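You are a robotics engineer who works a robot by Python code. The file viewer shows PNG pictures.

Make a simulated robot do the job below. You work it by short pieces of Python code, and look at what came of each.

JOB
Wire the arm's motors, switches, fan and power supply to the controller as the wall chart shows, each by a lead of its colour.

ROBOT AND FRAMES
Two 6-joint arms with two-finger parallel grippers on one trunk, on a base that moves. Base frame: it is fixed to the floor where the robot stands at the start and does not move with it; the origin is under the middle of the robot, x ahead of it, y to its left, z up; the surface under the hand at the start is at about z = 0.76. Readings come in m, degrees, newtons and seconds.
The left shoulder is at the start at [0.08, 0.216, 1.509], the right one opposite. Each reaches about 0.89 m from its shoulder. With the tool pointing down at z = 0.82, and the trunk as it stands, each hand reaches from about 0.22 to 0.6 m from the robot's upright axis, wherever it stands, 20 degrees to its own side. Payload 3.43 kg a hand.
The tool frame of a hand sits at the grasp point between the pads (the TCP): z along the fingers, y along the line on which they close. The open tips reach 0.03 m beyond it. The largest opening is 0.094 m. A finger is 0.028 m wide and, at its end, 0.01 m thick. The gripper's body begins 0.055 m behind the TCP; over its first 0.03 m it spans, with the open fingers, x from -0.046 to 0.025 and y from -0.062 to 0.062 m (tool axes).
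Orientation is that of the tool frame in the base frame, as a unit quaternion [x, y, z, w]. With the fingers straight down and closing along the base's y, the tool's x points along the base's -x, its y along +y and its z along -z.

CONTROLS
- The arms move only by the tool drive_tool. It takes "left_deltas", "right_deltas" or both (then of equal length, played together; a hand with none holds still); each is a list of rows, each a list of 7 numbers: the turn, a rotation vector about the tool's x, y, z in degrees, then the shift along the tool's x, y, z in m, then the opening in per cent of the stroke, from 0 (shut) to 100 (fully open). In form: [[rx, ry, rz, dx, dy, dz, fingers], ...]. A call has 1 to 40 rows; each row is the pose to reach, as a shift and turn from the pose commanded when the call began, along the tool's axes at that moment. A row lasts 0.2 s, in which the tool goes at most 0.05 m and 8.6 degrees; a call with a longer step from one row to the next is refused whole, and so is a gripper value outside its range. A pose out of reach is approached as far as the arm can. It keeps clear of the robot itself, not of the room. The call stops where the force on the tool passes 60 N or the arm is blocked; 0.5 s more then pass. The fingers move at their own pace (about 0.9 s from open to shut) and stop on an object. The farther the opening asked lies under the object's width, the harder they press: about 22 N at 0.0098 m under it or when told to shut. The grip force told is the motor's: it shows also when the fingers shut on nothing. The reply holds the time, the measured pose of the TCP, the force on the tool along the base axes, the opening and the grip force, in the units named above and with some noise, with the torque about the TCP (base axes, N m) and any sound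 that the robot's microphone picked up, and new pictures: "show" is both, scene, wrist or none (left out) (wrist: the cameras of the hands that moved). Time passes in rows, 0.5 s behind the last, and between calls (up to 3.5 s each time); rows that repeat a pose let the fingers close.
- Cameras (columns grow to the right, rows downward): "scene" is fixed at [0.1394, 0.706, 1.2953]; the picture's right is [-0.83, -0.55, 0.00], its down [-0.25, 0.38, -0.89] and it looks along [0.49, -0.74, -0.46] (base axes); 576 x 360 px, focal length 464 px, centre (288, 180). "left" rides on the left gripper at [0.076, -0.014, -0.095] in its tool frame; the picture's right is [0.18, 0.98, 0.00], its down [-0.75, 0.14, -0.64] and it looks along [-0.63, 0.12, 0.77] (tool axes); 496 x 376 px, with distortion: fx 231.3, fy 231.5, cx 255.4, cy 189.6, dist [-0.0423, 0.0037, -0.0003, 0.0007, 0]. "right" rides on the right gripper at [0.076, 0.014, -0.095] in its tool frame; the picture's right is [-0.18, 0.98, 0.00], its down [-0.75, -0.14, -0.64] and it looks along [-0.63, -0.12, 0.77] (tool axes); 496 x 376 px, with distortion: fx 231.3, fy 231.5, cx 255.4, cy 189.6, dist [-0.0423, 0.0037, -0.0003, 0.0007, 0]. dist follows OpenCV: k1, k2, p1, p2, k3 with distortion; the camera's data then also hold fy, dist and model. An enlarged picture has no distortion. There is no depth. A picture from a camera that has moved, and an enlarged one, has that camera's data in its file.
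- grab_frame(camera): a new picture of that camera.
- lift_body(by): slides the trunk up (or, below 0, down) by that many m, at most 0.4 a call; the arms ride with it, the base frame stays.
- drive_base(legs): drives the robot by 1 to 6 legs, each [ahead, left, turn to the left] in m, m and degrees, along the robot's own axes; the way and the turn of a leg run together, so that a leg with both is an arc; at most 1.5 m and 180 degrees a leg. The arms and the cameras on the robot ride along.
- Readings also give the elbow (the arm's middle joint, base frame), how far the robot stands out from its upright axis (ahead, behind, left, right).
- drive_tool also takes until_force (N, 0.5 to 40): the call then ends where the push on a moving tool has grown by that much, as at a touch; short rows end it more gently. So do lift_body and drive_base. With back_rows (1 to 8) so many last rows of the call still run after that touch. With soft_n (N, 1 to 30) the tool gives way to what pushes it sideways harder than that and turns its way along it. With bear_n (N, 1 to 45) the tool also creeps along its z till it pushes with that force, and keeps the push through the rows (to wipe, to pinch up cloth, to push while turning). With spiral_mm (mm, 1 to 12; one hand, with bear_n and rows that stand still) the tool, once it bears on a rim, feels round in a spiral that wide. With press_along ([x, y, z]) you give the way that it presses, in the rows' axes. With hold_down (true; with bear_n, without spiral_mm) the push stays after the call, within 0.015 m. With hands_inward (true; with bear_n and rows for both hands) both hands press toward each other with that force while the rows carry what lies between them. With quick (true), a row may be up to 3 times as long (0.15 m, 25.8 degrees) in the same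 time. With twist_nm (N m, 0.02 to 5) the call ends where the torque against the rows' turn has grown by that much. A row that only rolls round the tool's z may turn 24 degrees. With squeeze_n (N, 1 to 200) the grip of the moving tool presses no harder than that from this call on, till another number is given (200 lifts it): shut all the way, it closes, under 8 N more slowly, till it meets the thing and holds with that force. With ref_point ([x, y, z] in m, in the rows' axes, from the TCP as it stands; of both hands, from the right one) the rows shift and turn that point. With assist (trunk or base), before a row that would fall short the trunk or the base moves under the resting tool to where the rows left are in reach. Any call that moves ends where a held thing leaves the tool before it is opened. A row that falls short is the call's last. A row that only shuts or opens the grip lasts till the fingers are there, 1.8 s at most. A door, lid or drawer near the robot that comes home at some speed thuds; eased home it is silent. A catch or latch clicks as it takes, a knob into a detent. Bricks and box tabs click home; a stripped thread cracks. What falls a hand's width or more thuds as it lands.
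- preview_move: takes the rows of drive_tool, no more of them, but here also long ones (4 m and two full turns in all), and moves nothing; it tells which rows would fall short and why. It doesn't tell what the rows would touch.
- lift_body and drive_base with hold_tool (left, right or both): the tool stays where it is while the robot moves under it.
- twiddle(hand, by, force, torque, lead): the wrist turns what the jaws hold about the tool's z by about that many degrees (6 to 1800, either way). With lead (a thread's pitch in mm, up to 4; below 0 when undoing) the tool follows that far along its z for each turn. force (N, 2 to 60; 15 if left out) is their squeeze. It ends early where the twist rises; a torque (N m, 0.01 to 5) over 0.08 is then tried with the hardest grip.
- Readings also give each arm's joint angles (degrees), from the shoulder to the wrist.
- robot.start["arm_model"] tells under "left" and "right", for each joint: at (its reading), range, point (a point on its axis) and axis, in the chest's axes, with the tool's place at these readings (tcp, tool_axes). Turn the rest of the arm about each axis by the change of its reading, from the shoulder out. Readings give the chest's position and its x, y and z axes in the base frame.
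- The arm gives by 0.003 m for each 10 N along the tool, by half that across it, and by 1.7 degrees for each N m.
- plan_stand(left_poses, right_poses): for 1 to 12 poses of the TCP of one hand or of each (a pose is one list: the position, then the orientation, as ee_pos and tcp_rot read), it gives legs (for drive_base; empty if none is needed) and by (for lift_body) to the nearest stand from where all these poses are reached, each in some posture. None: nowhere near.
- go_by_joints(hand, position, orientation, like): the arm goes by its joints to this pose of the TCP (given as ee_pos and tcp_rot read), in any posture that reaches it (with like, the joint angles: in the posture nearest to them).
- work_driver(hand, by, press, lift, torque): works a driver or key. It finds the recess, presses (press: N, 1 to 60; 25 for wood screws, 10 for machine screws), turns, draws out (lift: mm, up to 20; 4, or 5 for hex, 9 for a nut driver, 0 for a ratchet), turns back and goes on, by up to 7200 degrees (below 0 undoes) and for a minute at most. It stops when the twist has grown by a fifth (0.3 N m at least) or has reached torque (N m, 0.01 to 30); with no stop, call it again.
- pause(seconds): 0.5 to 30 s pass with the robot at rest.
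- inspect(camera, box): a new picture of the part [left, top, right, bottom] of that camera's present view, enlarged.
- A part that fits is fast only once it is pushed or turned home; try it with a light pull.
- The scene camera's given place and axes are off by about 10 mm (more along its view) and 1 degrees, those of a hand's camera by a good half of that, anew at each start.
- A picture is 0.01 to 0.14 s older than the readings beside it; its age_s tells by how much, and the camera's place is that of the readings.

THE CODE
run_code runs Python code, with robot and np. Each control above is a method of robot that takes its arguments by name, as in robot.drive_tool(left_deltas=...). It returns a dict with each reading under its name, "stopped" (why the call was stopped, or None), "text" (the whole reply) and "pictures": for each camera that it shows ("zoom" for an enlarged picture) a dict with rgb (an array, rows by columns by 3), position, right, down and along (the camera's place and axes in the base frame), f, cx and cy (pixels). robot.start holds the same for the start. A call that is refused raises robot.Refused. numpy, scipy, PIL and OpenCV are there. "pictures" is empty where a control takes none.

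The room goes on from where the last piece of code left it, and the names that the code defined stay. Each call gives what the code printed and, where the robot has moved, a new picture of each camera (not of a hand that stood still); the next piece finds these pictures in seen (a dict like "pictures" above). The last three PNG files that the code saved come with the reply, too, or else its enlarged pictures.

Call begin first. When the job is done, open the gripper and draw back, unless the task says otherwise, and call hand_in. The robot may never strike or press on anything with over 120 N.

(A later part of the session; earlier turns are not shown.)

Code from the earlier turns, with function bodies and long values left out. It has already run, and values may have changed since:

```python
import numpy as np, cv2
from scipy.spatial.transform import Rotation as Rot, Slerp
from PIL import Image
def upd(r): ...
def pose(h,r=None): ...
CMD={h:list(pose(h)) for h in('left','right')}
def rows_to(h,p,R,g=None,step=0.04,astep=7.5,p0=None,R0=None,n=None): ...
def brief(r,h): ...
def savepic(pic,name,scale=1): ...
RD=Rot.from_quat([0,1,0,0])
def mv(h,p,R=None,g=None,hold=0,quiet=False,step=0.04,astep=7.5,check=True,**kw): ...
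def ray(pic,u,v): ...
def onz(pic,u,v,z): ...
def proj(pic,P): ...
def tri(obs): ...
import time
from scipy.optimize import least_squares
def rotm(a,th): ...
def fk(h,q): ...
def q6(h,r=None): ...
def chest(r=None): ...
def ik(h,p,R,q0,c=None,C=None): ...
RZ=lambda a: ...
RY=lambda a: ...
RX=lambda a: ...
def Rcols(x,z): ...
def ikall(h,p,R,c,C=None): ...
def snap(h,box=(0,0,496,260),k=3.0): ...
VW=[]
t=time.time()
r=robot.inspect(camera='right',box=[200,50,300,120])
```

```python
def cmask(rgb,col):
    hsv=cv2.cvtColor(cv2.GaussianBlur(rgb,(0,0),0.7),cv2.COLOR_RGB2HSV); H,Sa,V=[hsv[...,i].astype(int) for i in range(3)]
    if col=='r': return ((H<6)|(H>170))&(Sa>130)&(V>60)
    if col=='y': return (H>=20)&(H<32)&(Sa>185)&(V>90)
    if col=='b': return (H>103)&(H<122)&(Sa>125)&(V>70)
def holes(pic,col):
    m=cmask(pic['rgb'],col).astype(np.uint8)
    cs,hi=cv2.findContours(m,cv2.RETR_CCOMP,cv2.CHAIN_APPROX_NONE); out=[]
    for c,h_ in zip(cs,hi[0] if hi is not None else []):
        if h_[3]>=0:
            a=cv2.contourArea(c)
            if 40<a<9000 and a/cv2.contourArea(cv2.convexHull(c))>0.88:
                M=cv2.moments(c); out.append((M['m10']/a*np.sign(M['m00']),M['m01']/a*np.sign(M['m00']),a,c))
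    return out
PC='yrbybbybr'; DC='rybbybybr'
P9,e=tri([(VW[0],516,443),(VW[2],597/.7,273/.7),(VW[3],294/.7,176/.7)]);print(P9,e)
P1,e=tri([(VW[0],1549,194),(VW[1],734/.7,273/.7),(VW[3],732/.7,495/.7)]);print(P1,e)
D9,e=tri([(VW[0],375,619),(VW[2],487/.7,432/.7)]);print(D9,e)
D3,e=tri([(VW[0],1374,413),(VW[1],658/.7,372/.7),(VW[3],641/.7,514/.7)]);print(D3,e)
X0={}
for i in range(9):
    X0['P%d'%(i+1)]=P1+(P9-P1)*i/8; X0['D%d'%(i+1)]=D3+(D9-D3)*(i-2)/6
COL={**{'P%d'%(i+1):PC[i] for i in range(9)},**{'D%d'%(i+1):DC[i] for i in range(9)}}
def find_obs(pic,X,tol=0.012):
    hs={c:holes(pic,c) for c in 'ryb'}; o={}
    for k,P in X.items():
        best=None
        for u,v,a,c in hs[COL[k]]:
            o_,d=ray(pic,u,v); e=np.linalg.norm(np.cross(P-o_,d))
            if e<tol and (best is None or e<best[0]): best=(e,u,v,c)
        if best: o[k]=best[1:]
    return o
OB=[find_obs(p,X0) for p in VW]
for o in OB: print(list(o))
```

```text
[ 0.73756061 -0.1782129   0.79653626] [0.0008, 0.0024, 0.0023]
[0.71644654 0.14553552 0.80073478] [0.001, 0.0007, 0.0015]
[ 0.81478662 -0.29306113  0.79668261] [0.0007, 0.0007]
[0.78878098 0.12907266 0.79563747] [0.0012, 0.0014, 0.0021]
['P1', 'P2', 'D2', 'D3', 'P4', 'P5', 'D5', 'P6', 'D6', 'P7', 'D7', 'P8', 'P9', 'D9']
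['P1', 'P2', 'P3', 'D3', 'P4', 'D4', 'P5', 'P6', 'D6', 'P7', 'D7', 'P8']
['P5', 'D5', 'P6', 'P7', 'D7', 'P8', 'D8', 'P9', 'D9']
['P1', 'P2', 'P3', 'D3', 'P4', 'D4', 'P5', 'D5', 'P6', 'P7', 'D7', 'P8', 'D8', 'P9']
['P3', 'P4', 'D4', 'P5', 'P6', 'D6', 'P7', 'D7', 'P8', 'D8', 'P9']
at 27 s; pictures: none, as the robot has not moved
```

```python
def camR(pic):
    M=np.c_[pic['right'],pic['down'],pic['along']]; U,_,Vt=np.linalg.svd(M); return U@Vt
HE={'right':np.zeros(7),'left':np.zeros(7)}
def corr(pic,he=None,dv=None):
    he=HE[pic['hand']] if he is None else he
    Rm=camR(pic); p=pic['position']+Rm@he[:3]; Rm=Rm@Rot.from_rotvec(he[3:6]).as_matrix()
    if dv is not None: p=p+dv[:3]; Rm=Rot.from_rotvec(dv[3:]).as_matrix()@Rm
    q=dict(pic); q.update(position=p,right=Rm[:,0],down=Rm[:,1],along=Rm[:,2],f=pic['f']*(1+he[6]))
    if 'fy' in q: q['fy']=q['fy']*(1+he[6])
    return q
def BA(VW,OB,X0,hands=('right',),sp=0.0004,sr=0.0008):
    keys=[k for k in X0 if sum(k in o for o in OB)>=2]; n=len(VW)
    def unpack(x):
        he={h:x[7*i:7*i+7] for i,h in enumerate(hands)}; o=7*len(hands)
        return he,x[o:o+6*n].reshape(n,6),x[o+6*n:].reshape(-1,3)
    def f(x):
        he,dv,P=unpack(x); r=[]
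        for pic,o,d in zip(VW,OB,dv):
            c=corr(pic,he[pic['hand']],d)
            for i,k in enumerate(keys):
                if k in o: r+=list((proj(c,P[i])-o[k][:2])/0.6)
        for h in hands: r+=list(he[h][:3]/0.006)+list(he[h][3:6]/0.012)+[he[h][6]/0.003]
        return np.r_[r,(dv[:,:3]/sp).ravel(),(dv[:,3:]/sr).ravel()]
    x0=np.r_[np.concatenate([HE[h] for h in hands]),np.zeros(6*n),np.array([X0[k] for k in keys]).ravel()]
    s=least_squares(f,x0,loss='soft_l1',x_scale=0.001)
    he,dv,P=unpack(s.x); cov=np.linalg.inv(s.jac.T@s.jac); sd=np.sqrt(np.diag(cov)); hs,_,Ps=unpack(sd)
    print('rms',np.sqrt(np.mean(s.fun**2)),'max',np.abs(s.fun).max())
    for h in hands: print(h,'HE mm',np.round(he[h][:3]*1e3,2),'deg',np.round(np.degrees(he[h][3:6]),2),'f',round(he[h][6],4),'sd',np.round(hs[h][:3]*1e3,2),np.round(np.degrees(hs[h][3:6]),2))
    print('dv mm',np.round(dv[:,:3]*1e3,2).tolist()); print('dv deg',np.round(np.degrees(dv[:,3:]),2).tolist())
    for k,p,s_ in sorted(zip(keys,P,Ps),key=lambda a:a[0]): print(k,np.round(p,4),np.round(s_*1e3,2))
    return he,dict(zip(keys,P))
he,X=BA(VW,OB,X0); HE.update(he)
```

```text
rms 0.3990449575008715 max 2.388059709192016
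right HE mm [-4.49  2.49  2.43] deg [ 0.24 -0.22  0.29] f 0.0002 sd [0.6  5.16 4.38] [0.07 0.16 0.14]
dv mm [[0.27, -0.36, 0.47], [0.19, 0.01, -0.37], [0.2, 0.31, -0.96], [-0.43, -0.11, 0.86], [-0.4, 0.12, -0.02]]
dv deg [[-0.03, -0.03, 0.02], [0.02, 0.01, 0.0], [0.02, 0.0, 0.0], [-0.01, -0.0, 0.0], [0.0, 0.01, -0.03]]
D3 [0.7928 0.123  0.7967] [1.04 0.89 6.83]
D4 [0.7962 0.053  0.7969] [0.75 0.71 6.8 ]
D5 [ 0.7995 -0.0172  0.7972] [0.77 0.8  6.8 ]
D6 [ 0.8029 -0.0872  0.7972] [0.74 0.81 6.8 ]
D7 [ 0.8062 -0.157   0.7975] [0.74 0.76 6.78]
D8 [ 0.8095 -0.2269  0.7975] [1.03 0.86 6.8 ]
D9 [ 0.8131 -0.2971  0.7975] [1.88 1.7  6.96]
P1 [0.7199 0.1396 0.8027] [0.91 0.86 6.84]
P2 [0.7218 0.0995 0.8027] [0.77 0.7  6.82]
P3 [0.7236 0.0594 0.8027] [0.61 0.59 6.8 ]
P4 [0.7256 0.0193 0.803 ] [0.51 0.58 6.78]
P5 [ 0.7274 -0.0206  0.8031] [0.44 0.58 6.77]
P6 [ 0.7293 -0.0606  0.8032] [0.43 0.58 6.77]
P7 [ 0.7314 -0.1006  0.8033] [0.48 0.59 6.77]
P8 [ 0.7331 -0.1406  0.8034] [0.57 0.61 6.77]
P9 [ 0.7351 -0.1804  0.8036] [0.69 0.64 6.78]
at 27 s; pictures: none, as the robot has not moved
```

```python
def RT(yaw,tilt,roll=0): return RZ(yaw)*RY(-tilt)*RX(roll)*RD
for p,R in [([0.64,0.02,0.92],RT(-75,-40)),([0.66,-0.03,0.94],RT(0,0)),([0.70,-0.05,0.92],RT(0,35)),([0.64,-0.08,0.93],RT(45,0)),([0.63,-0.10,0.90],RT(80,-35))]:
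    try:
        mv('right',p,R,hold=3); VW.append(snap('right'))
    except RuntimeError as e: print(e)
print(len(VW))
for i in range(5,len(VW)): savepic(VW[i],'m%d.png'%i,0.6)
```

```text
right t=28.9 p [0.6409 0.0198 0.9211] z [-0.167  0.621 -0.765] y [ 0.966  0.259 -0.001] F [0.0, 0.5, -0.2] w 0.0941 gf 0.1 stop: None
right t=32.0 p [ 0.6612 -0.0293  0.9413] z [ 0.002  0.002 -1.   ] y [0.006 1.    0.002] F [0.6, -0.4, 0.5] w 0.0941 gf 0.0 stop: None
right t=33.7 p [ 0.7001 -0.051   0.9204] z [ 0.574 -0.001 -0.819] y [-0.001  1.    -0.003] F [0.3, 0.7, 0.1] w 0.0941 gf 0.0 stop: None
right t=36.0 p [ 0.6417 -0.0797  0.9309] z [ 0.004  0.002 -1.   ] y [-0.706  0.708 -0.002] F [0.5, 0.3, 0.8] w 0.0941 gf 0.0 stop: None
right t=38.1 p [ 0.6313 -0.0996  0.9001] z [-0.103 -0.563 -0.82 ] y [-0.984  0.178  0.002] F [-0.6, -0.4, -0.6] w 0.0941 gf 0.1 stop: None
10
at 38 s; pictures: scene, right, m7.png, m8.png, m9.png
```

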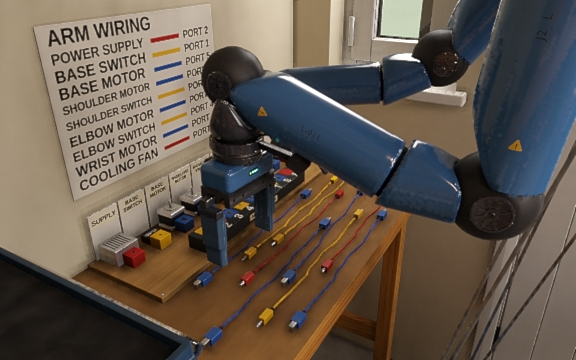

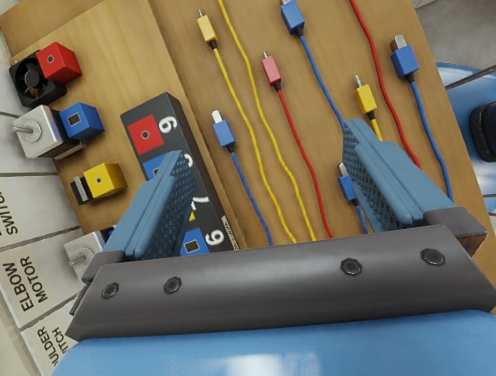

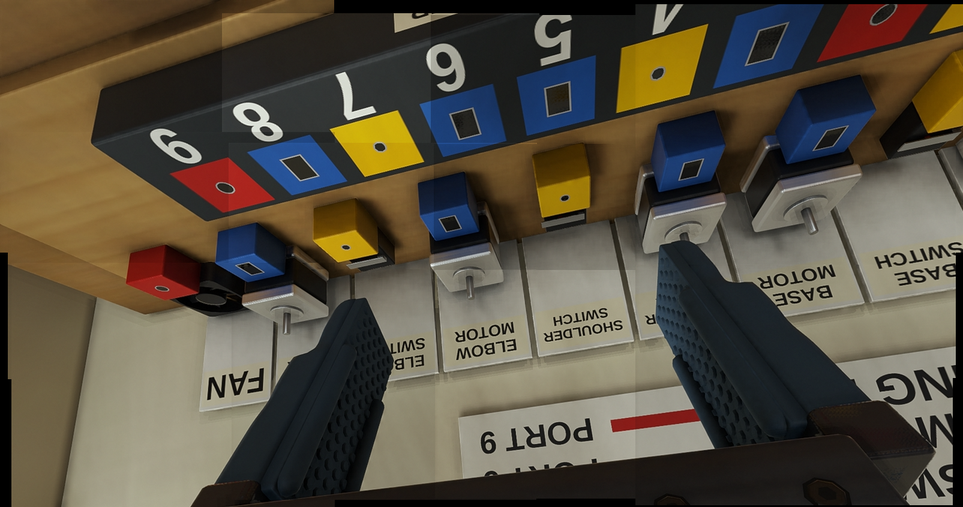

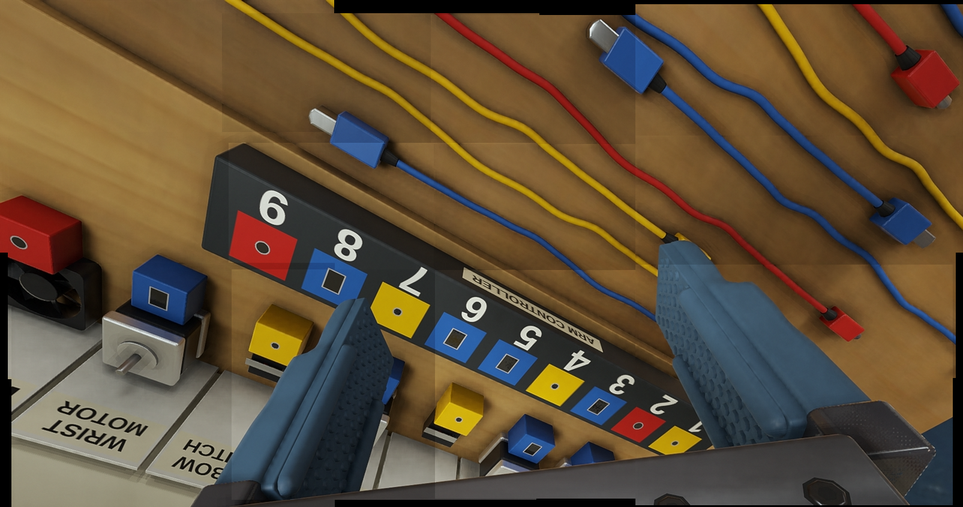

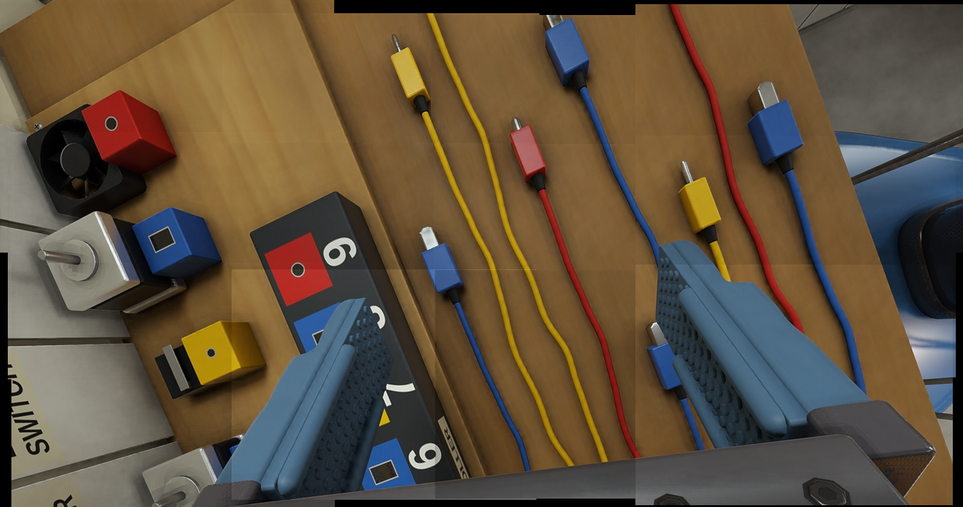

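```python
X0.update(X); X0['D2']=X['D3']*2-X['D4']; X0['D1']=X['D3']*3-2*X['D4']
OB=[find_obs(corr(p),X0,0.008) for p in VW]
for o in OB: print(list(o))
he,X=BA(VW,OB,X0); HE.update(he)
savepic(VW[5],'m5.png',0.8)
```

```text
['P1', 'P2', 'D2', 'D3', 'P4', 'P5', 'D5', 'P6', 'D6', 'P7', 'D7', 'P8', 'P9', 'D9']
['P1', 'P2', 'P3', 'D3', 'P4', 'D4', 'P5', 'P6', 'D6', 'P7', 'D7', 'P8']
['P5', 'D5', 'P6', 'P7', 'D7', 'P8', 'D8', 'P9', 'D9']
['P1', 'P2', 'P3', 'D3', 'P4', 'D4', 'P5', 'D5', 'P6', 'P7', 'D7', 'P8', 'D8', 'P9']
['P3', 'P4', 'D4', 'P5', 'P6', 'D6', 'P7', 'D7', 'P8', 'D8', 'P9']
['P1', 'D2', 'D3']
['P1', 'P2', 'D2', 'P4', 'D4', 'P5', 'D5', 'P6', 'D6', 'P7', 'D9']
['P3', 'D3', 'P4', 'D4', 'P5', 'D5', 'P6', 'D6', 'P7', 'D7', 'P8', 'D8', 'P9', 'D9']
['P1', 'P2', 'P3', 'P4', 'D4', 'P5', 'D5', 'P6', 'P7', 'D7', 'P8', 'D8', 'P9', 'D9']
['P6', 'D7', 'D8', 'P9', 'D9']
rms 0.3836693718608723 max 3.5477962355010515
right HE mm [-4.77  1.02  3.42] deg [ 0.28 -0.19  0.28] f 0.0001 sd [0.4  0.43 0.57] [0.06 0.06 0.07]
dv mm [[0.24, -0.2, 0.77], [0.16, 0.24, -0.23], [0.19, 0.28, -0.57], [-0.81, 0.06, 1.42], [-0.49, -0.03, 0.07], [0.19, 0.17, 0.07], [0.0, -0.05, -0.29], [-0.3, -0.33, -0.1], [0.38, -0.1, -0.01], [-0.06, -0.04, -0.01]]
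dv deg [[-0.03, -0.03, 0.02], [0.03, 0.0, 0.0], [0.02, 0.0, 0.0], [0.02, 0.01, -0.01], [-0.01, 0.01, -0.03], [0.01, -0.01, -0.01], [-0.01, 0.01, 0.01], [0.01, 0.02, -0.01], [-0.01, -0.01, 0.01], [-0.01, 0.0, 0.0]]
D2 [0.7887 0.1929 0.7957] [0.85 1.24 1.36]
D3 [0.7923 0.1231 0.7953] [0.61 0.67 0.93]
D4 [0.7957 0.0531 0.7954] [0.51 0.41 0.8 ]
D5 [ 0.7992 -0.017   0.7956] [0.56 0.33 0.82]
D6 [ 0.8026 -0.087   0.7955] [0.61 0.35 0.84]
D7 [ 0.8061 -0.157   0.7957] [0.54 0.41 0.79]
D8 [ 0.8094 -0.227   0.7957] [0.67 0.62 0.88]
D9 [ 0.8129 -0.297   0.7959] [0.83 0.99 1.04]
P1 [0.7192 0.1394 0.8016] [0.43 0.72 0.94]
P2 [0.7213 0.0995 0.8014] [0.42 0.57 0.89]
P3 [0.7231 0.0596 0.8014] [0.35 0.41 0.77]
P4 [0.7252 0.0195 0.8016] [0.33 0.33 0.75]
P5 [ 0.727  -0.0205  0.8015] [0.31 0.28 0.74]
P6 [ 0.729  -0.0605  0.8015] [0.31 0.26 0.73]
P7 [ 0.7312 -0.1005  0.8016] [0.33 0.29 0.74]
P8 [ 0.733  -0.1405  0.8016] [0.36 0.35 0.76]
P9 [ 0.735  -0.1805  0.8017] [0.4  0.44 0.79]
at 38 s; pictures: m5.png
```

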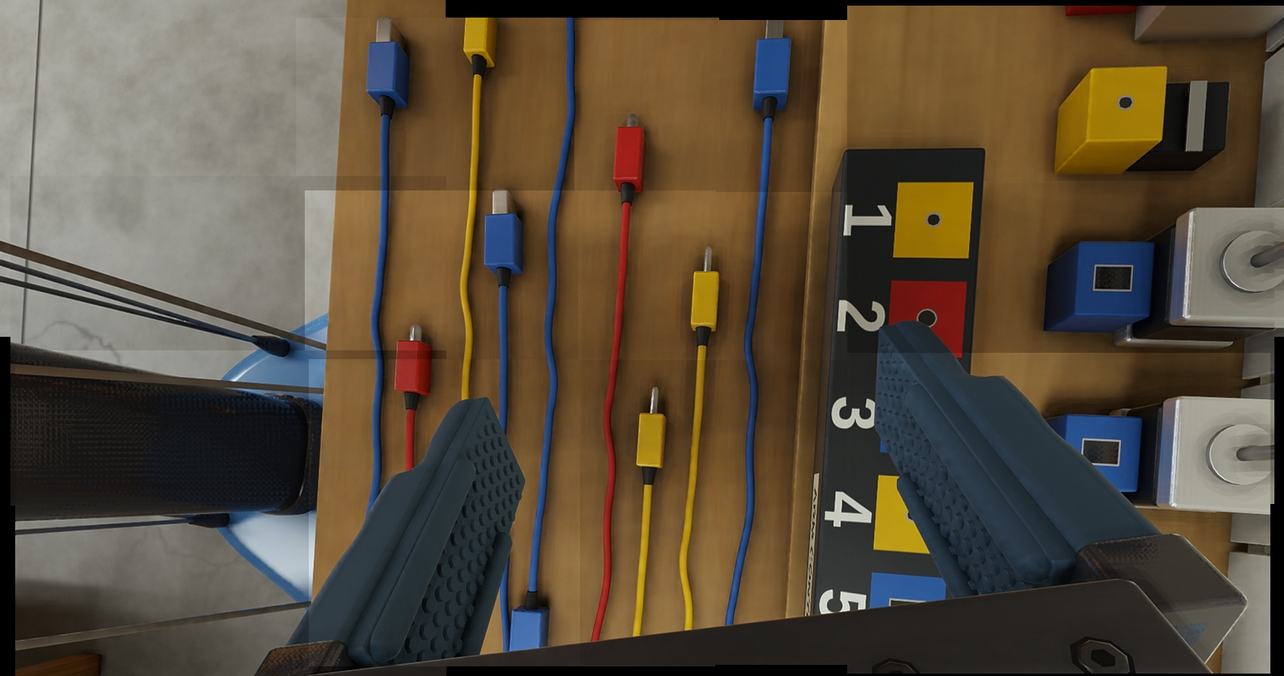

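```python
SX=dict(X)
for pre,zz in (('P',None),('D',None)):
    ks=[k for k in X if k[0]==pre]; ii=np.array([int(k[1]) for k in ks]); A=np.array([X[k] for k in ks])
    co=np.polyfit(ii,A,1)
    for i in range(1,10):
        v=co[0]*i+co[1]; v[2]=A[:,2].mean(); SX[pre+str(i)]=v
    print(pre,co[0],np.degrees(np.arctan2(co[0][0],-co[0][1])))
def crop(pic,P,half=0.03,size=420,marks=None):
    c=corr(pic); u,v=proj(c,P); d=np.linalg.norm(P-c['position']); hp=half/((P-c['position'])@c['along'])*c['f']
    s=size/(2*hp); M=np.array([[s,0,size/2-s*u],[0,s,size/2-s*v]])
    q=dict(c); q['rgb']=cv2.warpAffine(c['rgb'],M,(size,size),flags=cv2.INTER_CUBIC); q['f']=c['f']*s; q['cx']=c['cx']*s+M[0,2]; q['cy']=c['cy']*s+M[1,2]
    return q
def sheet(pics,name,cols=3,grid=0):
    ims=[]
    for p in pics:
        im=(p['rgb'] if isinstance(p,dict) else p).copy()
        if grid:
            for g in range(0,im.shape[1],grid): cv2.line(im,(g,0),(g,6),(255,255,255),1)
            for g in range(0,im.shape[0],grid): cv2.line(im,(0,g),(6,g),(255,255,255),1)
        ims.append(im)
    h=max(i.shape[0] for i in ims); w=max(i.shape[1] for i in ims); rows=(len(ims)+cols-1)//cols
    out=np.zeros((rows*h,min(cols,len(ims))*w,3),np.uint8)
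    for n,i in enumerate(ims): out[n//cols*h:n//cols*h+i.shape[0],n%cols*w:n%cols*w+i.shape[1]]=i
    Image.fromarray(out).save(name)
Pb,e=tri([(corr(VW[0]),480,180),(corr(VW[9]),440/.6,268/.6),(corr(VW[8]),358/.6,140/.6)]);print(Pb,e)
CR=[crop(VW[i],Pb,size=500) for i in (0,2,4,6,8,9)]
sheet(CR,'s.png',grid=50)
```

```text
P [ 1.97135821e-03 -3.99950649e-02  1.94641413e-05] 2.821827330120669
D [ 3.44834482e-03 -6.99934432e-02  5.15727963e-05] 2.8204925429388883
[ 0.6656767  -0.16150137  0.76819851] [0.0008, 0.0012, 0.0006]
at 38 s; pictures: s.png
```

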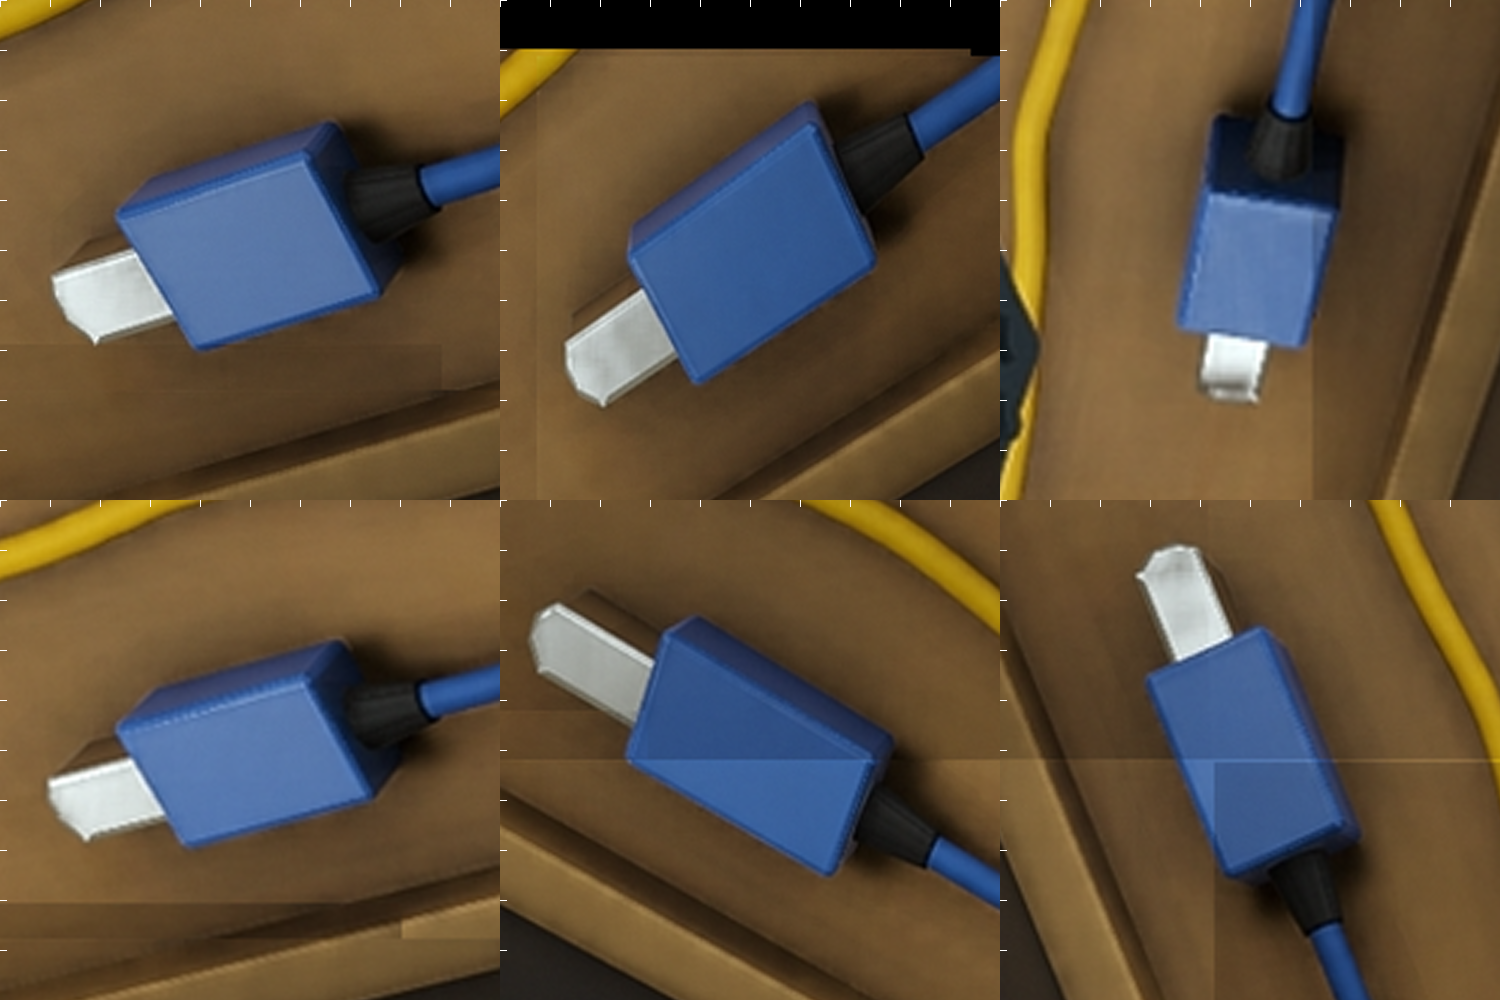

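```python
pts={'fn':[(0,118,213),(1,130,257),(4,165,130),(5,262,128)],'ff':[(0,198,348),(1,197,383),(4,128,258),(5,148,178)],'rn':[(0,305,153),(1,313,125),(4,377,258),(5,345,322)],'rf':[(0,380,295),(1,376,265),(4,330,376),(5,228,375)],
'rn_bot':[(0,337,121),(1,314,100),(4,393,237),(5,361,338),(2,215,115)],'prong_n':[(0,53,277),(1,67,342),(4,55,104),(5,197,48)],'prong_f':[(0,96,343),(1,104,405),(4,39,172),(5,138,76)],'prong_nb':[(0,86,242),(1,70,320),(4,88,90)],'boot':[(0,430,187),(1,417,135),(4,435,352),(5,327,425),(2,291,113)]}
for k,v in pts.items():
    P,e=tri([(CR[i],a,b) for i,a,b in v]); print(k,np.round(P,4),e)
# hole outlines
for vi in (0,1,3):
  c=corr(VW[vi])
  for k in ('P5','P6','D4','P4','P9','P2'):
    if k in OB[vi]:
        pp=np.array([onz(c,u,v,SX[k][2])[:2] for u,v in OB[vi][k][2][::2,0]]); rc=cv2.minAreaRect((pp*1000).astype(np.float32)); print(vi,k,np.round(rc[1],1),round(rc[2],1))
```

```text
fn [ 0.6595 -0.1746  0.7678] [0.0003, 0.0004, 0.0002, 0.0001]
ff [ 0.6745 -0.1736  0.7687] [0.0003, 0.0005, 0.0003, 0.0001]
rn [ 0.6576 -0.149   0.77  ] [0.0001, 0.0006, 0.0007, 0.0003]
rf [ 0.6731 -0.1482  0.7696] [0.0002, 0.0005, 0.0004, 0.0001]
rn_bot [ 0.6577 -0.1486  0.7595] [0.0007, 0.0003, 0.0004, 0.0, 0.0007]
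prong_n [ 0.6636 -0.1858  0.7689] [0.0001, 0.0003, 0.0002, 0.0001]
prong_f [ 0.6713 -0.1852  0.7691] [0.0003, 0.0004, 0.0003, 0.0]
prong_nb [ 0.6641 -0.1863  0.7563] [0.0005, 0.0007, 0.0006]
boot [ 0.6647 -0.1388  0.7665] [0.0008, 0.0005, 0.0006, 0.0005, 0.0012]
0 P5 [15.2 11.5] 3.0
0 P6 [15.4 11.6] 2.6
0 P4 [6.6 6.6] 67.1
0 P9 [8.3 8.3] 15.1
0 P2 [8.2 8. ] 78.5
1 P5 [15.5 11.7] 2.9
1 P6 [15.5 11.7] 3.0
1 D4 [16.2 12. ] 3.1
1 P4 [6.8 7.1] 50.9
1 P2 [8.3 8.1] 39.0
3 P5 [15.4 11.9] 3.0
3 P6 [15.4 11.7] 2.5
3 D4 [16.4 12.8] 4.6
3 P4 [7.7 6.7] 18.2
3 P9 [8.2 8.3] 60.8
3 P2 [8.3 8.3] 2.5
at 38 s; pictures: none, as the robot has not moved
```

```python
TV=[]
mv('right',[0.56,-0.13,0.93],RT(80,-30),hold=3); TV.append(snap('right'))
mv('right',[0.56,-0.30,0.95],RT(30,0),hold=1)
CMD['left']=list(pose('left'))
VL=[]
for p,R in [([0.69,0.20,0.93],RT(0,10)),([0.69,0.08,0.92],RT(0,35)),([0.66,0.16,0.92],RT(-60,10)),([0.64,0.10,0.91],RT(-80,-35)),([0.56,0.14,0.93],RT(-80,-30)),([0.66,0.12,0.94],RT(0,0)),([0.66,0.08,0.92],RT(55,10)),([0.65,0.18,0.91],RT(80,-35))]:
    try:
        mv('left',p,R,hold=3); VL.append(snap('left'))
    except RuntimeError as e: print(e)
savepic(TV[0],'t0.png',0.7); savepic(VL[0],'l0.png',0.7); savepic(VL[4],'l4.png',0.7)
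```

```text
Traceback (most recent call last):
  File "code19", line 3, in <module>
    mv('right',[0.56,-0.13,0.93],RT(80,-30),hold=3); TV.append(snap('right'))
    ~~^^^^^^^^^^^^^^^^^^^^^^^^^^^^^^^^^^^^^^^^^^^^^
  File "code4", line 13, in mv
    raise RuntimeError('preview: '+t)
RuntimeError: preview: right hand would fall short: row 3, 4, 5, 6 (row 3: joint 5 at its end (1 is at the shoulder); short by 0.01 m and 1.0 degrees; the last pose is in reach with the trunk moved by 0.05 m; with assist the robot looks for a place from which the rows are in reach)
at 38 s; pictures: scene
```

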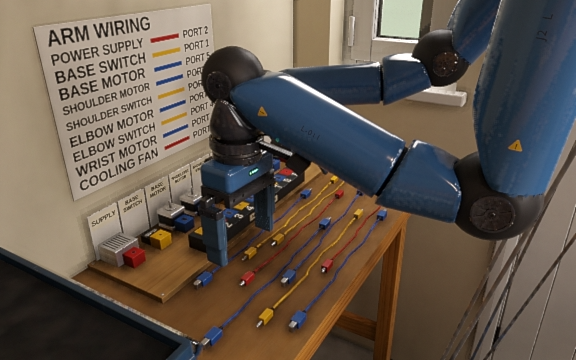

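```python
def trymv(h,p,R,**k):
    try: mv(h,p,R,**k); return True
    except RuntimeError as e: print(p,e); return False
if trymv('right',[0.57,-0.17,0.90],RT(80,-25),hold=3): TV.append(snap('right'))
trymv('right',[0.56,-0.30,0.93],RT(30,5),hold=1)
CMD['left']=list(pose('left'))
VL=[]
for p,R in [([0.69,0.20,0.93],RT(0,10)),([0.69,0.08,0.92],RT(0,35)),([0.66,0.16,0.92],RT(-60,10)),([0.64,0.10,0.90],RT(-80,-30)),([0.57,0.17,0.90],RT(-80,-25)),([0.66,0.12,0.94],RT(0,0)),([0.66,0.08,0.92],RT(55,10)),([0.65,0.14,0.91],RT(80,-35))]:
    if trymv('left',p,R,hold=3): VL.append(snap('left'))
savepic(TV[0],'t0.png',0.7); savepic(VL[0],'l0.png',0.7); savepic(VL[4],'l4.png',0.7)
```

```text
right t=39.4 p [ 0.5714 -0.1704  0.9012] z [-0.076 -0.415 -0.907] y [-0.984  0.178  0.001] F [-0.5, 0.0, -0.1] w 0.0941 gf 0.1 stop: None
right t=41.6 p [ 0.5615 -0.2989  0.9296] z [ 0.074  0.049 -0.996] y [-0.501  0.865  0.005] F [-0.4, 0.7, 0.1] w 0.0941 gf 0.1 stop: None
left t=43.4 p [0.6896 0.2016 0.9313] z [ 0.171 -0.004 -0.985] y [ 0.002  1.    -0.004] F [0.6, -0.1, -0.3] w 0.0937 gf 0.0 stop: None
left t=44.9 p [0.689  0.0791 0.918 ] z [ 0.576  0.    -0.817] y [0. 1. 0.] F [0.4, 0.3, 0.2] w 0.0937 gf 0.1 stop: None
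left t=47.4 p [0.6584 0.1599 0.9189] z [ 0.083 -0.151 -0.985] y [ 0.865  0.502 -0.004] F [0.2, 1.1, 0.4] w 0.0937 gf 0.1 stop: None
left t=49.3 p [0.6386 0.0999 0.8999] z [-0.08   0.492 -0.867] y [0.986 0.167 0.004] F [0.1, -1.0, 0.6] w 0.0937 gf 0.1 stop: None
left t=50.6 p [0.569  0.1702 0.9004] z [-0.069  0.418 -0.906] y [0.985 0.171 0.003] F [0.5, 0.7, 0.6] w 0.0937 gf 0.1 stop: None
left t=53.7 p [0.6577 0.1191 0.9392] z [ 0.002  0.    -1.   ] y [0. 1. 0.] F [0.3, 0.5, 0.5] w 0.0937 gf 0.0 stop: None
left t=56.0 p [0.6579 0.0799 0.9185] z [ 0.096  0.14  -0.986] y [-0.821  0.572  0.001] F [-0.2, -0.5, 0.6] w 0.0937 gf 0.0 stop: None
left t=58.4 p [0.649  0.1391 0.909 ] z [-0.101 -0.563 -0.82 ] y [-0.985  0.175  0.001] F [0.0, 1.0, -0.3] w 0.0937 gf 0.0 stop: None
at 58 s; pictures: scene, right, left, t0.png, l0.png, l4.png
```

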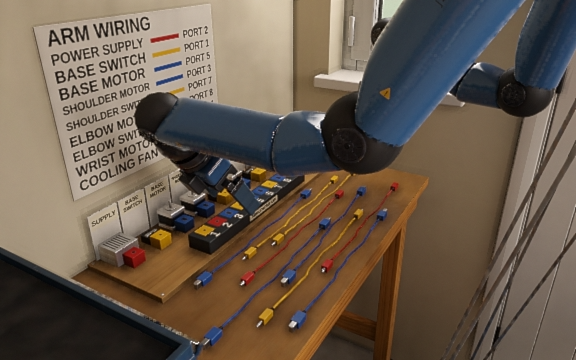

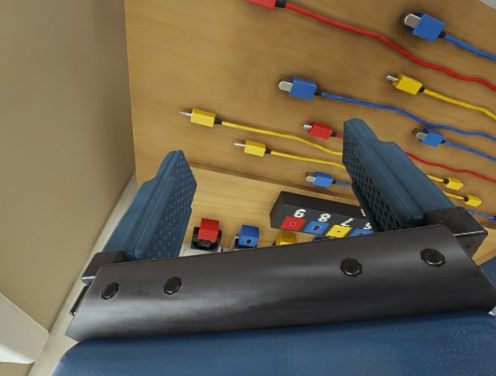

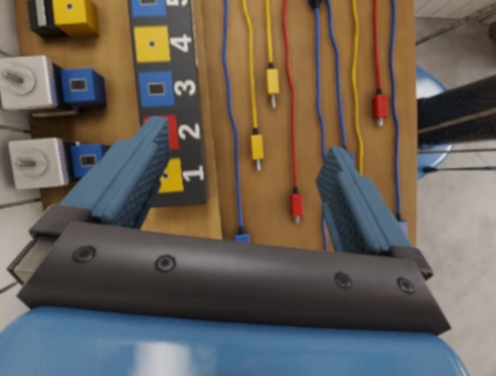

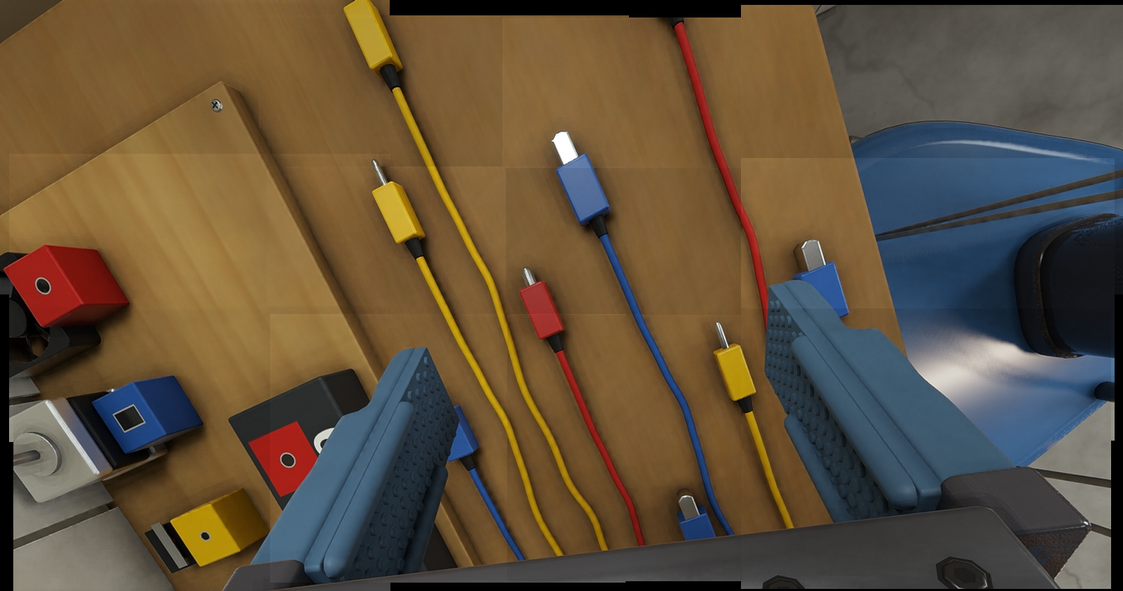

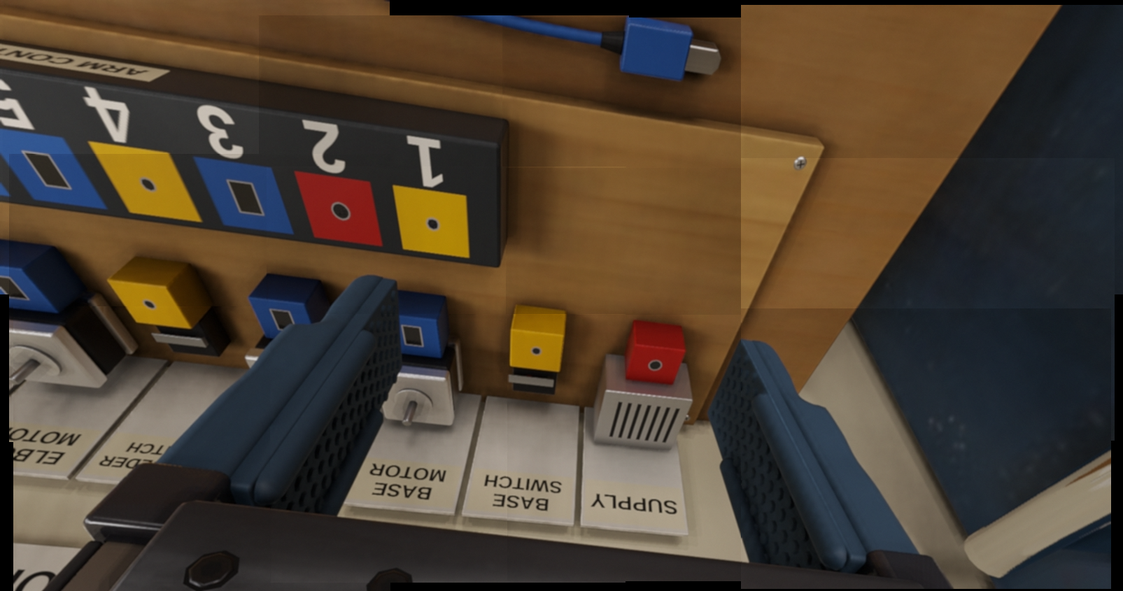

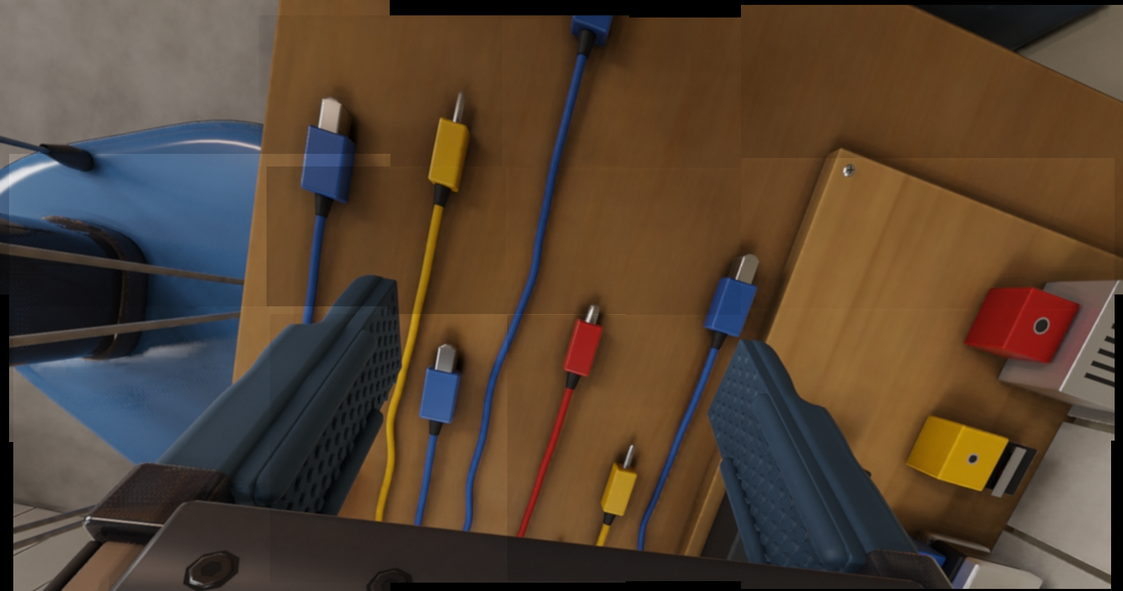

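```python
ALL=VW+TV+VL
OB=[find_obs(corr(p),SX,0.008 if p['hand']=='right' else 0.014) for p in ALL]
for o in OB[10:]: print(list(o))
he,X=BA(ALL,OB,SX,hands=('right','left')); HE.update(he)
def ortho(pic,z=0.765,xr=(0.38,0.90),yr=(-0.42,0.42),s=1800,raw=True):
    c=corr(pic) if raw else pic; H=int((xr[1]-xr[0])*s); W=int((yr[1]-yr[0])*s)
    xs=xr[1]-(np.arange(H)+.5)/s; ys=yr[1]-(np.arange(W)+.5)/s
    P=np.stack([*np.meshgrid(xs,ys,indexing='ij'),np.full((H,W),z)],-1)-c['position']
    a=P@c['along']; u=c['cx']+c['f']*(P@c['right'])/a; v=c['cy']+c['f']*(P@c['down'])/a
    u[a<=0.01]=-1
    im=cv2.remap(c['rgb'],u.astype(np.float32),v.astype(np.float32),cv2.INTER_LINEAR)
    return im,u,v,np.linalg.norm(P,axis=-1)
# finger mask from the median picture
def selfmask(h):
    ps=[p for p in ALL if p['hand']==h]; sh=ps[0]['rgb'].shape[:2]; m=np.zeros(sh,np.uint8)
    if h=='right': polys=[[(320,845),(320,800),(470,570),(570,485),(620,490),(665,600),(625,800),(1170,745),(1085,540),(1095,395),(1160,390),(1220,455),(1270,465),(1460,660),(1570,740),(1605,845)]]
    else: polys=[[(80,845),(110,690),(190,650),(470,400),(520,385),(575,395),(580,570),(500,725),(1060,775),(1005,590),(1050,475),(1100,480),(1200,600),(1280,780),(1400,845)]]
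    cv2.fillPoly(m,[np.array(p) for p in polys],1); return m
SM={h:selfmask(h) for h in('left','right')}
def omap(pics,z=0.765,xr=(0.38,0.90),yr=(-0.42,0.42),s=1800,grid=0.05):
    best=None
    for p in pics:
        im,u,v,d=ortho(p,z,xr,yr,s)
        valid=((p['rgb'].sum(-1)>0)&(cv2.resize(SM[p['hand']],p['rgb'].shape[1::-1],interpolation=cv2.INTER_NEAREST)==0)).astype(np.uint8)
        ok=cv2.remap(cv2.erode(valid,np.ones((5,5)),borderValue=0),u.astype(np.float32),v.astype(np.float32),cv2.INTER_NEAREST)>0
        sc_=np.where(ok,d/(p['position'][2]-z),1e9)
        if best is None: best=sc_; out=im*ok[...,None]
        else: m=sc_<best; out[m]=im[m]; best=np.minimum(best,sc_)
    out=np.ascontiguousarray(out.astype(np.uint8))
    for x in np.arange(np.ceil(xr[0]/grid)*grid,xr[1],grid):
        r_=int((xr[1]-x)*s); cv2.line(out,(0,r_),(12,r_),(255,255,255),1); cv2.putText(out,'%.2f'%x,(14,r_+4),0,0.4,(255,255,255),1)
        for y in np.arange(np.ceil(yr[0]/grid)*grid,yr[1],grid): cv2.drawMarker(out,(int((yr[1]-y)*s),r_),(255,255,255),0,5)
    for y in np.arange(np.ceil(yr[0]/grid)*grid,yr[1],grid):
        c_=int((yr[1]-y)*s); cv2.putText(out,'%.2f'%y,(c_-15,12),0,0.4,(255,255,255),1)
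    return out
Image.fromarray(omap(ALL)).save('map.png')
```

```text
['D7', 'D8', 'P9', 'D9']
['P1', 'P2', 'D2', 'P3', 'P4', 'P5', 'D5', 'D1']
['P1', 'P2', 'D2', 'P3', 'D3', 'P4', 'D4', 'P5', 'D5', 'P6', 'D6', 'P7', 'D7', 'D1']
['P1', 'P2', 'D2', 'P3', 'P4', 'D4', 'P5', 'D5', 'P6', 'D6', 'P7', 'D1']
['D2', 'P3', 'D1']
['D2', 'D1']
['P1', 'P2', 'D2', 'P3', 'D3', 'D4', 'P6', 'P7', 'D7', 'P8']
['P1', 'P2', 'D2', 'P3', 'P4', 'D4', 'D5', 'D1']
['P3', 'P4', 'D4', 'D5']
rms 0.44484611343611313 max 3.6569358645419068
right HE mm [-4.84  1.42  3.6 ] deg [ 0.29 -0.23  0.41] f -0.0003 sd [0.33 0.38 0.47] [0.05 0.05 0.05]
left HE mm [3.68 1.42 3.77] deg [-0.27  0.14  0.23] f -0.0003 sd [0.4  0.42 0.51] [0.06 0.06 0.06]
dv mm [[0.34, -0.19, 0.77], [0.48, -0.02, -0.1], [0.1, 0.52, -0.76], [-0.72, 0.08, 1.46], [-0.08, -0.12, -0.03], [0.76, 0.53, 0.46], [0.14, -0.04, -0.25], [-0.04, -0.38, -0.1], [0.51, -0.06, -0.0], [-0.01, -0.11, -0.11], [0.05, -0.39, 0.43], [-0.24, 0.08, -0.44], [-0.3, 0.32, -0.04], [-0.75, -0.31, 0.16], [-0.25, 0.06, 0.05], [0.17, -0.38, 0.13], [0.01, -0.16, -0.28], [-0.39, 0.41, -0.37], [0.1, 0.92, 0.07]]
dv deg [[-0.04, -0.03, 0.02], [0.02, -0.01, 0.0], [0.03, 0.01, 0.01], [0.03, 0.0, -0.01], [-0.0, 0.0, -0.03], [0.04, -0.03, -0.01], [0.0, 0.01, 0.02], [-0.02, 0.01, -0.03], [0.0, -0.02, 0.01], [0.0, 0.01, -0.0], [-0.02, -0.02, -0.02], [0.01, 0.02, -0.01], [-0.05, -0.01, 0.06], [-0.02, 0.02, -0.05], [0.02, 0.0, -0.02], [-0.01, -0.02, -0.02], [-0.0, 0.01, -0.01], [0.03, 0.02, 0.01], [0.01, -0.01, 0.04]]
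D1 [0.786  0.2623 0.7963] [0.5  0.47 0.67]
D2 [0.7893 0.1924 0.7964] [0.39 0.35 0.59]
D3 [0.7927 0.1225 0.7962] [0.4  0.32 0.6 ]
D4 [0.7959 0.0525 0.7962] [0.33 0.25 0.55]
D5 [ 0.7993 -0.0173  0.7962] [0.32 0.24 0.54]
D6 [ 0.8025 -0.0872  0.7962] [0.43 0.32 0.61]
D7 [ 0.8059 -0.157   0.7962] [0.39 0.35 0.6 ]
D8 [ 0.809  -0.2269  0.7962] [0.53 0.48 0.69]
D9 [ 0.8122 -0.2965  0.7965] [0.63 0.67 0.77]
P1 [0.7198 0.139  0.8024] [0.26 0.28 0.55]
P2 [0.7217 0.0991 0.8023] [0.25 0.26 0.54]
P3 [0.7235 0.0591 0.8022] [0.23 0.23 0.53]
P4 [0.7255 0.0192 0.8023] [0.23 0.22 0.53]
P5 [ 0.7272 -0.0207  0.8022] [0.23 0.23 0.53]
P6 [ 0.7291 -0.0606  0.8022] [0.24 0.24 0.54]
P7 [ 0.7312 -0.1005  0.8022] [0.25 0.27 0.55]
P8 [ 0.7329 -0.1405  0.8022] [0.28 0.31 0.57]
P9 [ 0.7349 -0.1803  0.8022] [0.32 0.36 0.62]
at 58 s; pictures: map.png
```

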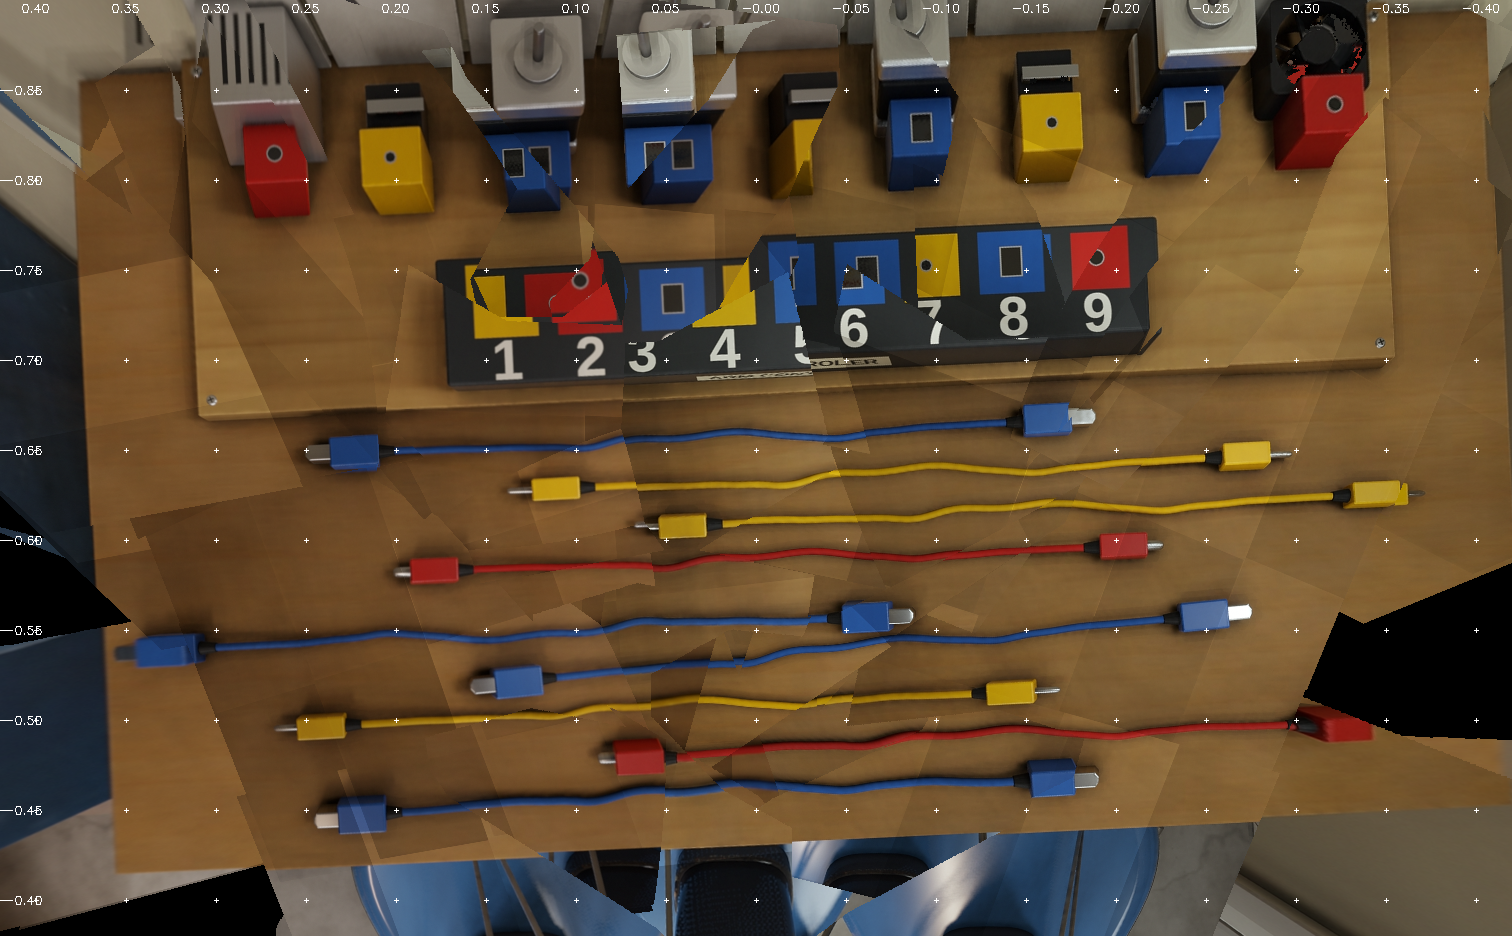

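```python
for pre in 'PD':
    ks=[k for k in X if k[0]==pre]; ii=np.array([int(k[1]) for k in ks]); A=np.array([X[k] for k in ks]); co=np.polyfit(ii,A,1)
    for i in range(1,10):
        v=co[0]*i+co[1]; v[2]=A[:,2].mean(); SX[pre+str(i)]=v
YAWB=2.75
# camera in tool frame (nominal), from a picture and the readings
def cam_in_tool(pic,p,R):
    Rm=R.as_matrix(); q=dict(pic)
    q.update(position=Rm.T@(pic['position']-p),right=Rm.T@pic['right'],down=Rm.T@pic['down'],along=Rm.T@pic['along']); return q
CT={}
for h in('right','left'):
    Z=[]
    for i in range(6):
        r=upd(robot.drive_tool(**{h+'_deltas':[[0,0,0,0,0,0,100]]},show='wrist')); pic=r['pictures'][h]; p,R=pose(h,r)
        q=cam_in_tool(pic,p,R); Z.append(np.r_[q['position'],q['right'],q['down'],q['along']])
    Z=np.array(Z); print(h,np.round(Z.mean(0),4),np.round(Z.std(0),4)); CT[h]=Z.mean(0)
def toolcam(pic):
    z=CT[pic['hand']]; q=dict(pic); q.update(position=z[:3],right=z[3:6],down=z[6:9],along=z[9:12]); return corr(q)
def sideview(pic,y,xr=(-0.04,0.06),zr=(-0.06,0.06),s=6000):
    c=toolcam(pic); H=int((zr[1]-zr[0])*s); W=int((xr[1]-xr[0])*s)
    zs=zr[0]+(np.arange(H)+.5)/s; xs=xr[0]+(np.arange(W)+.5)/s; Zg,Xg=np.meshgrid(zs,xs,indexing='ij')
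    P=np.stack([Xg,np.full((H,W),y),Zg],-1)-c['position']; a=P@c['along']
    im=cv2.remap(c['rgb'],(c['cx']+c['f']*(P@c['right'])/a).astype(np.float32),(c['cy']+c['f']*(P@c['down'])/a).astype(np.float32),cv2.INTER_LINEAR)
    im=np.clip(im*1.5,0,255).astype(np.uint8)
    for x in np.arange(-0.04,0.06,0.01):
        for z in np.arange(-0.06,0.06,0.01): cv2.drawMarker(im,(int((x-xr[0])*s),int((z-zr[0])*s)),(255,0,0) if abs(x)+abs(z)<1e-6 else (255,255,255),0,7)
    return im
sheet([sideview(VW[5],-0.047),sideview(VW[5],0.047)],'s.png')
```

```text
right [ 0.076   0.015  -0.0954 -0.182   0.9834 -0.     -0.7538 -0.1395 -0.6422
 -0.6315 -0.1167  0.7666] [0.     0.0001 0.     0.0007 0.0002 0.     0.0001 0.0005 0.     0.0001
 0.0004 0.    ]
left [ 0.0759 -0.0155 -0.0956  0.1833  0.9831 -0.0018 -0.7534  0.1393 -0.6426
 -0.6315  0.1191  0.7662] [0. 0. 0. 0. 0. 0. 0. 0. 0. 0. 0. 0.]
at 62 s; pictures: scene, s.png
```

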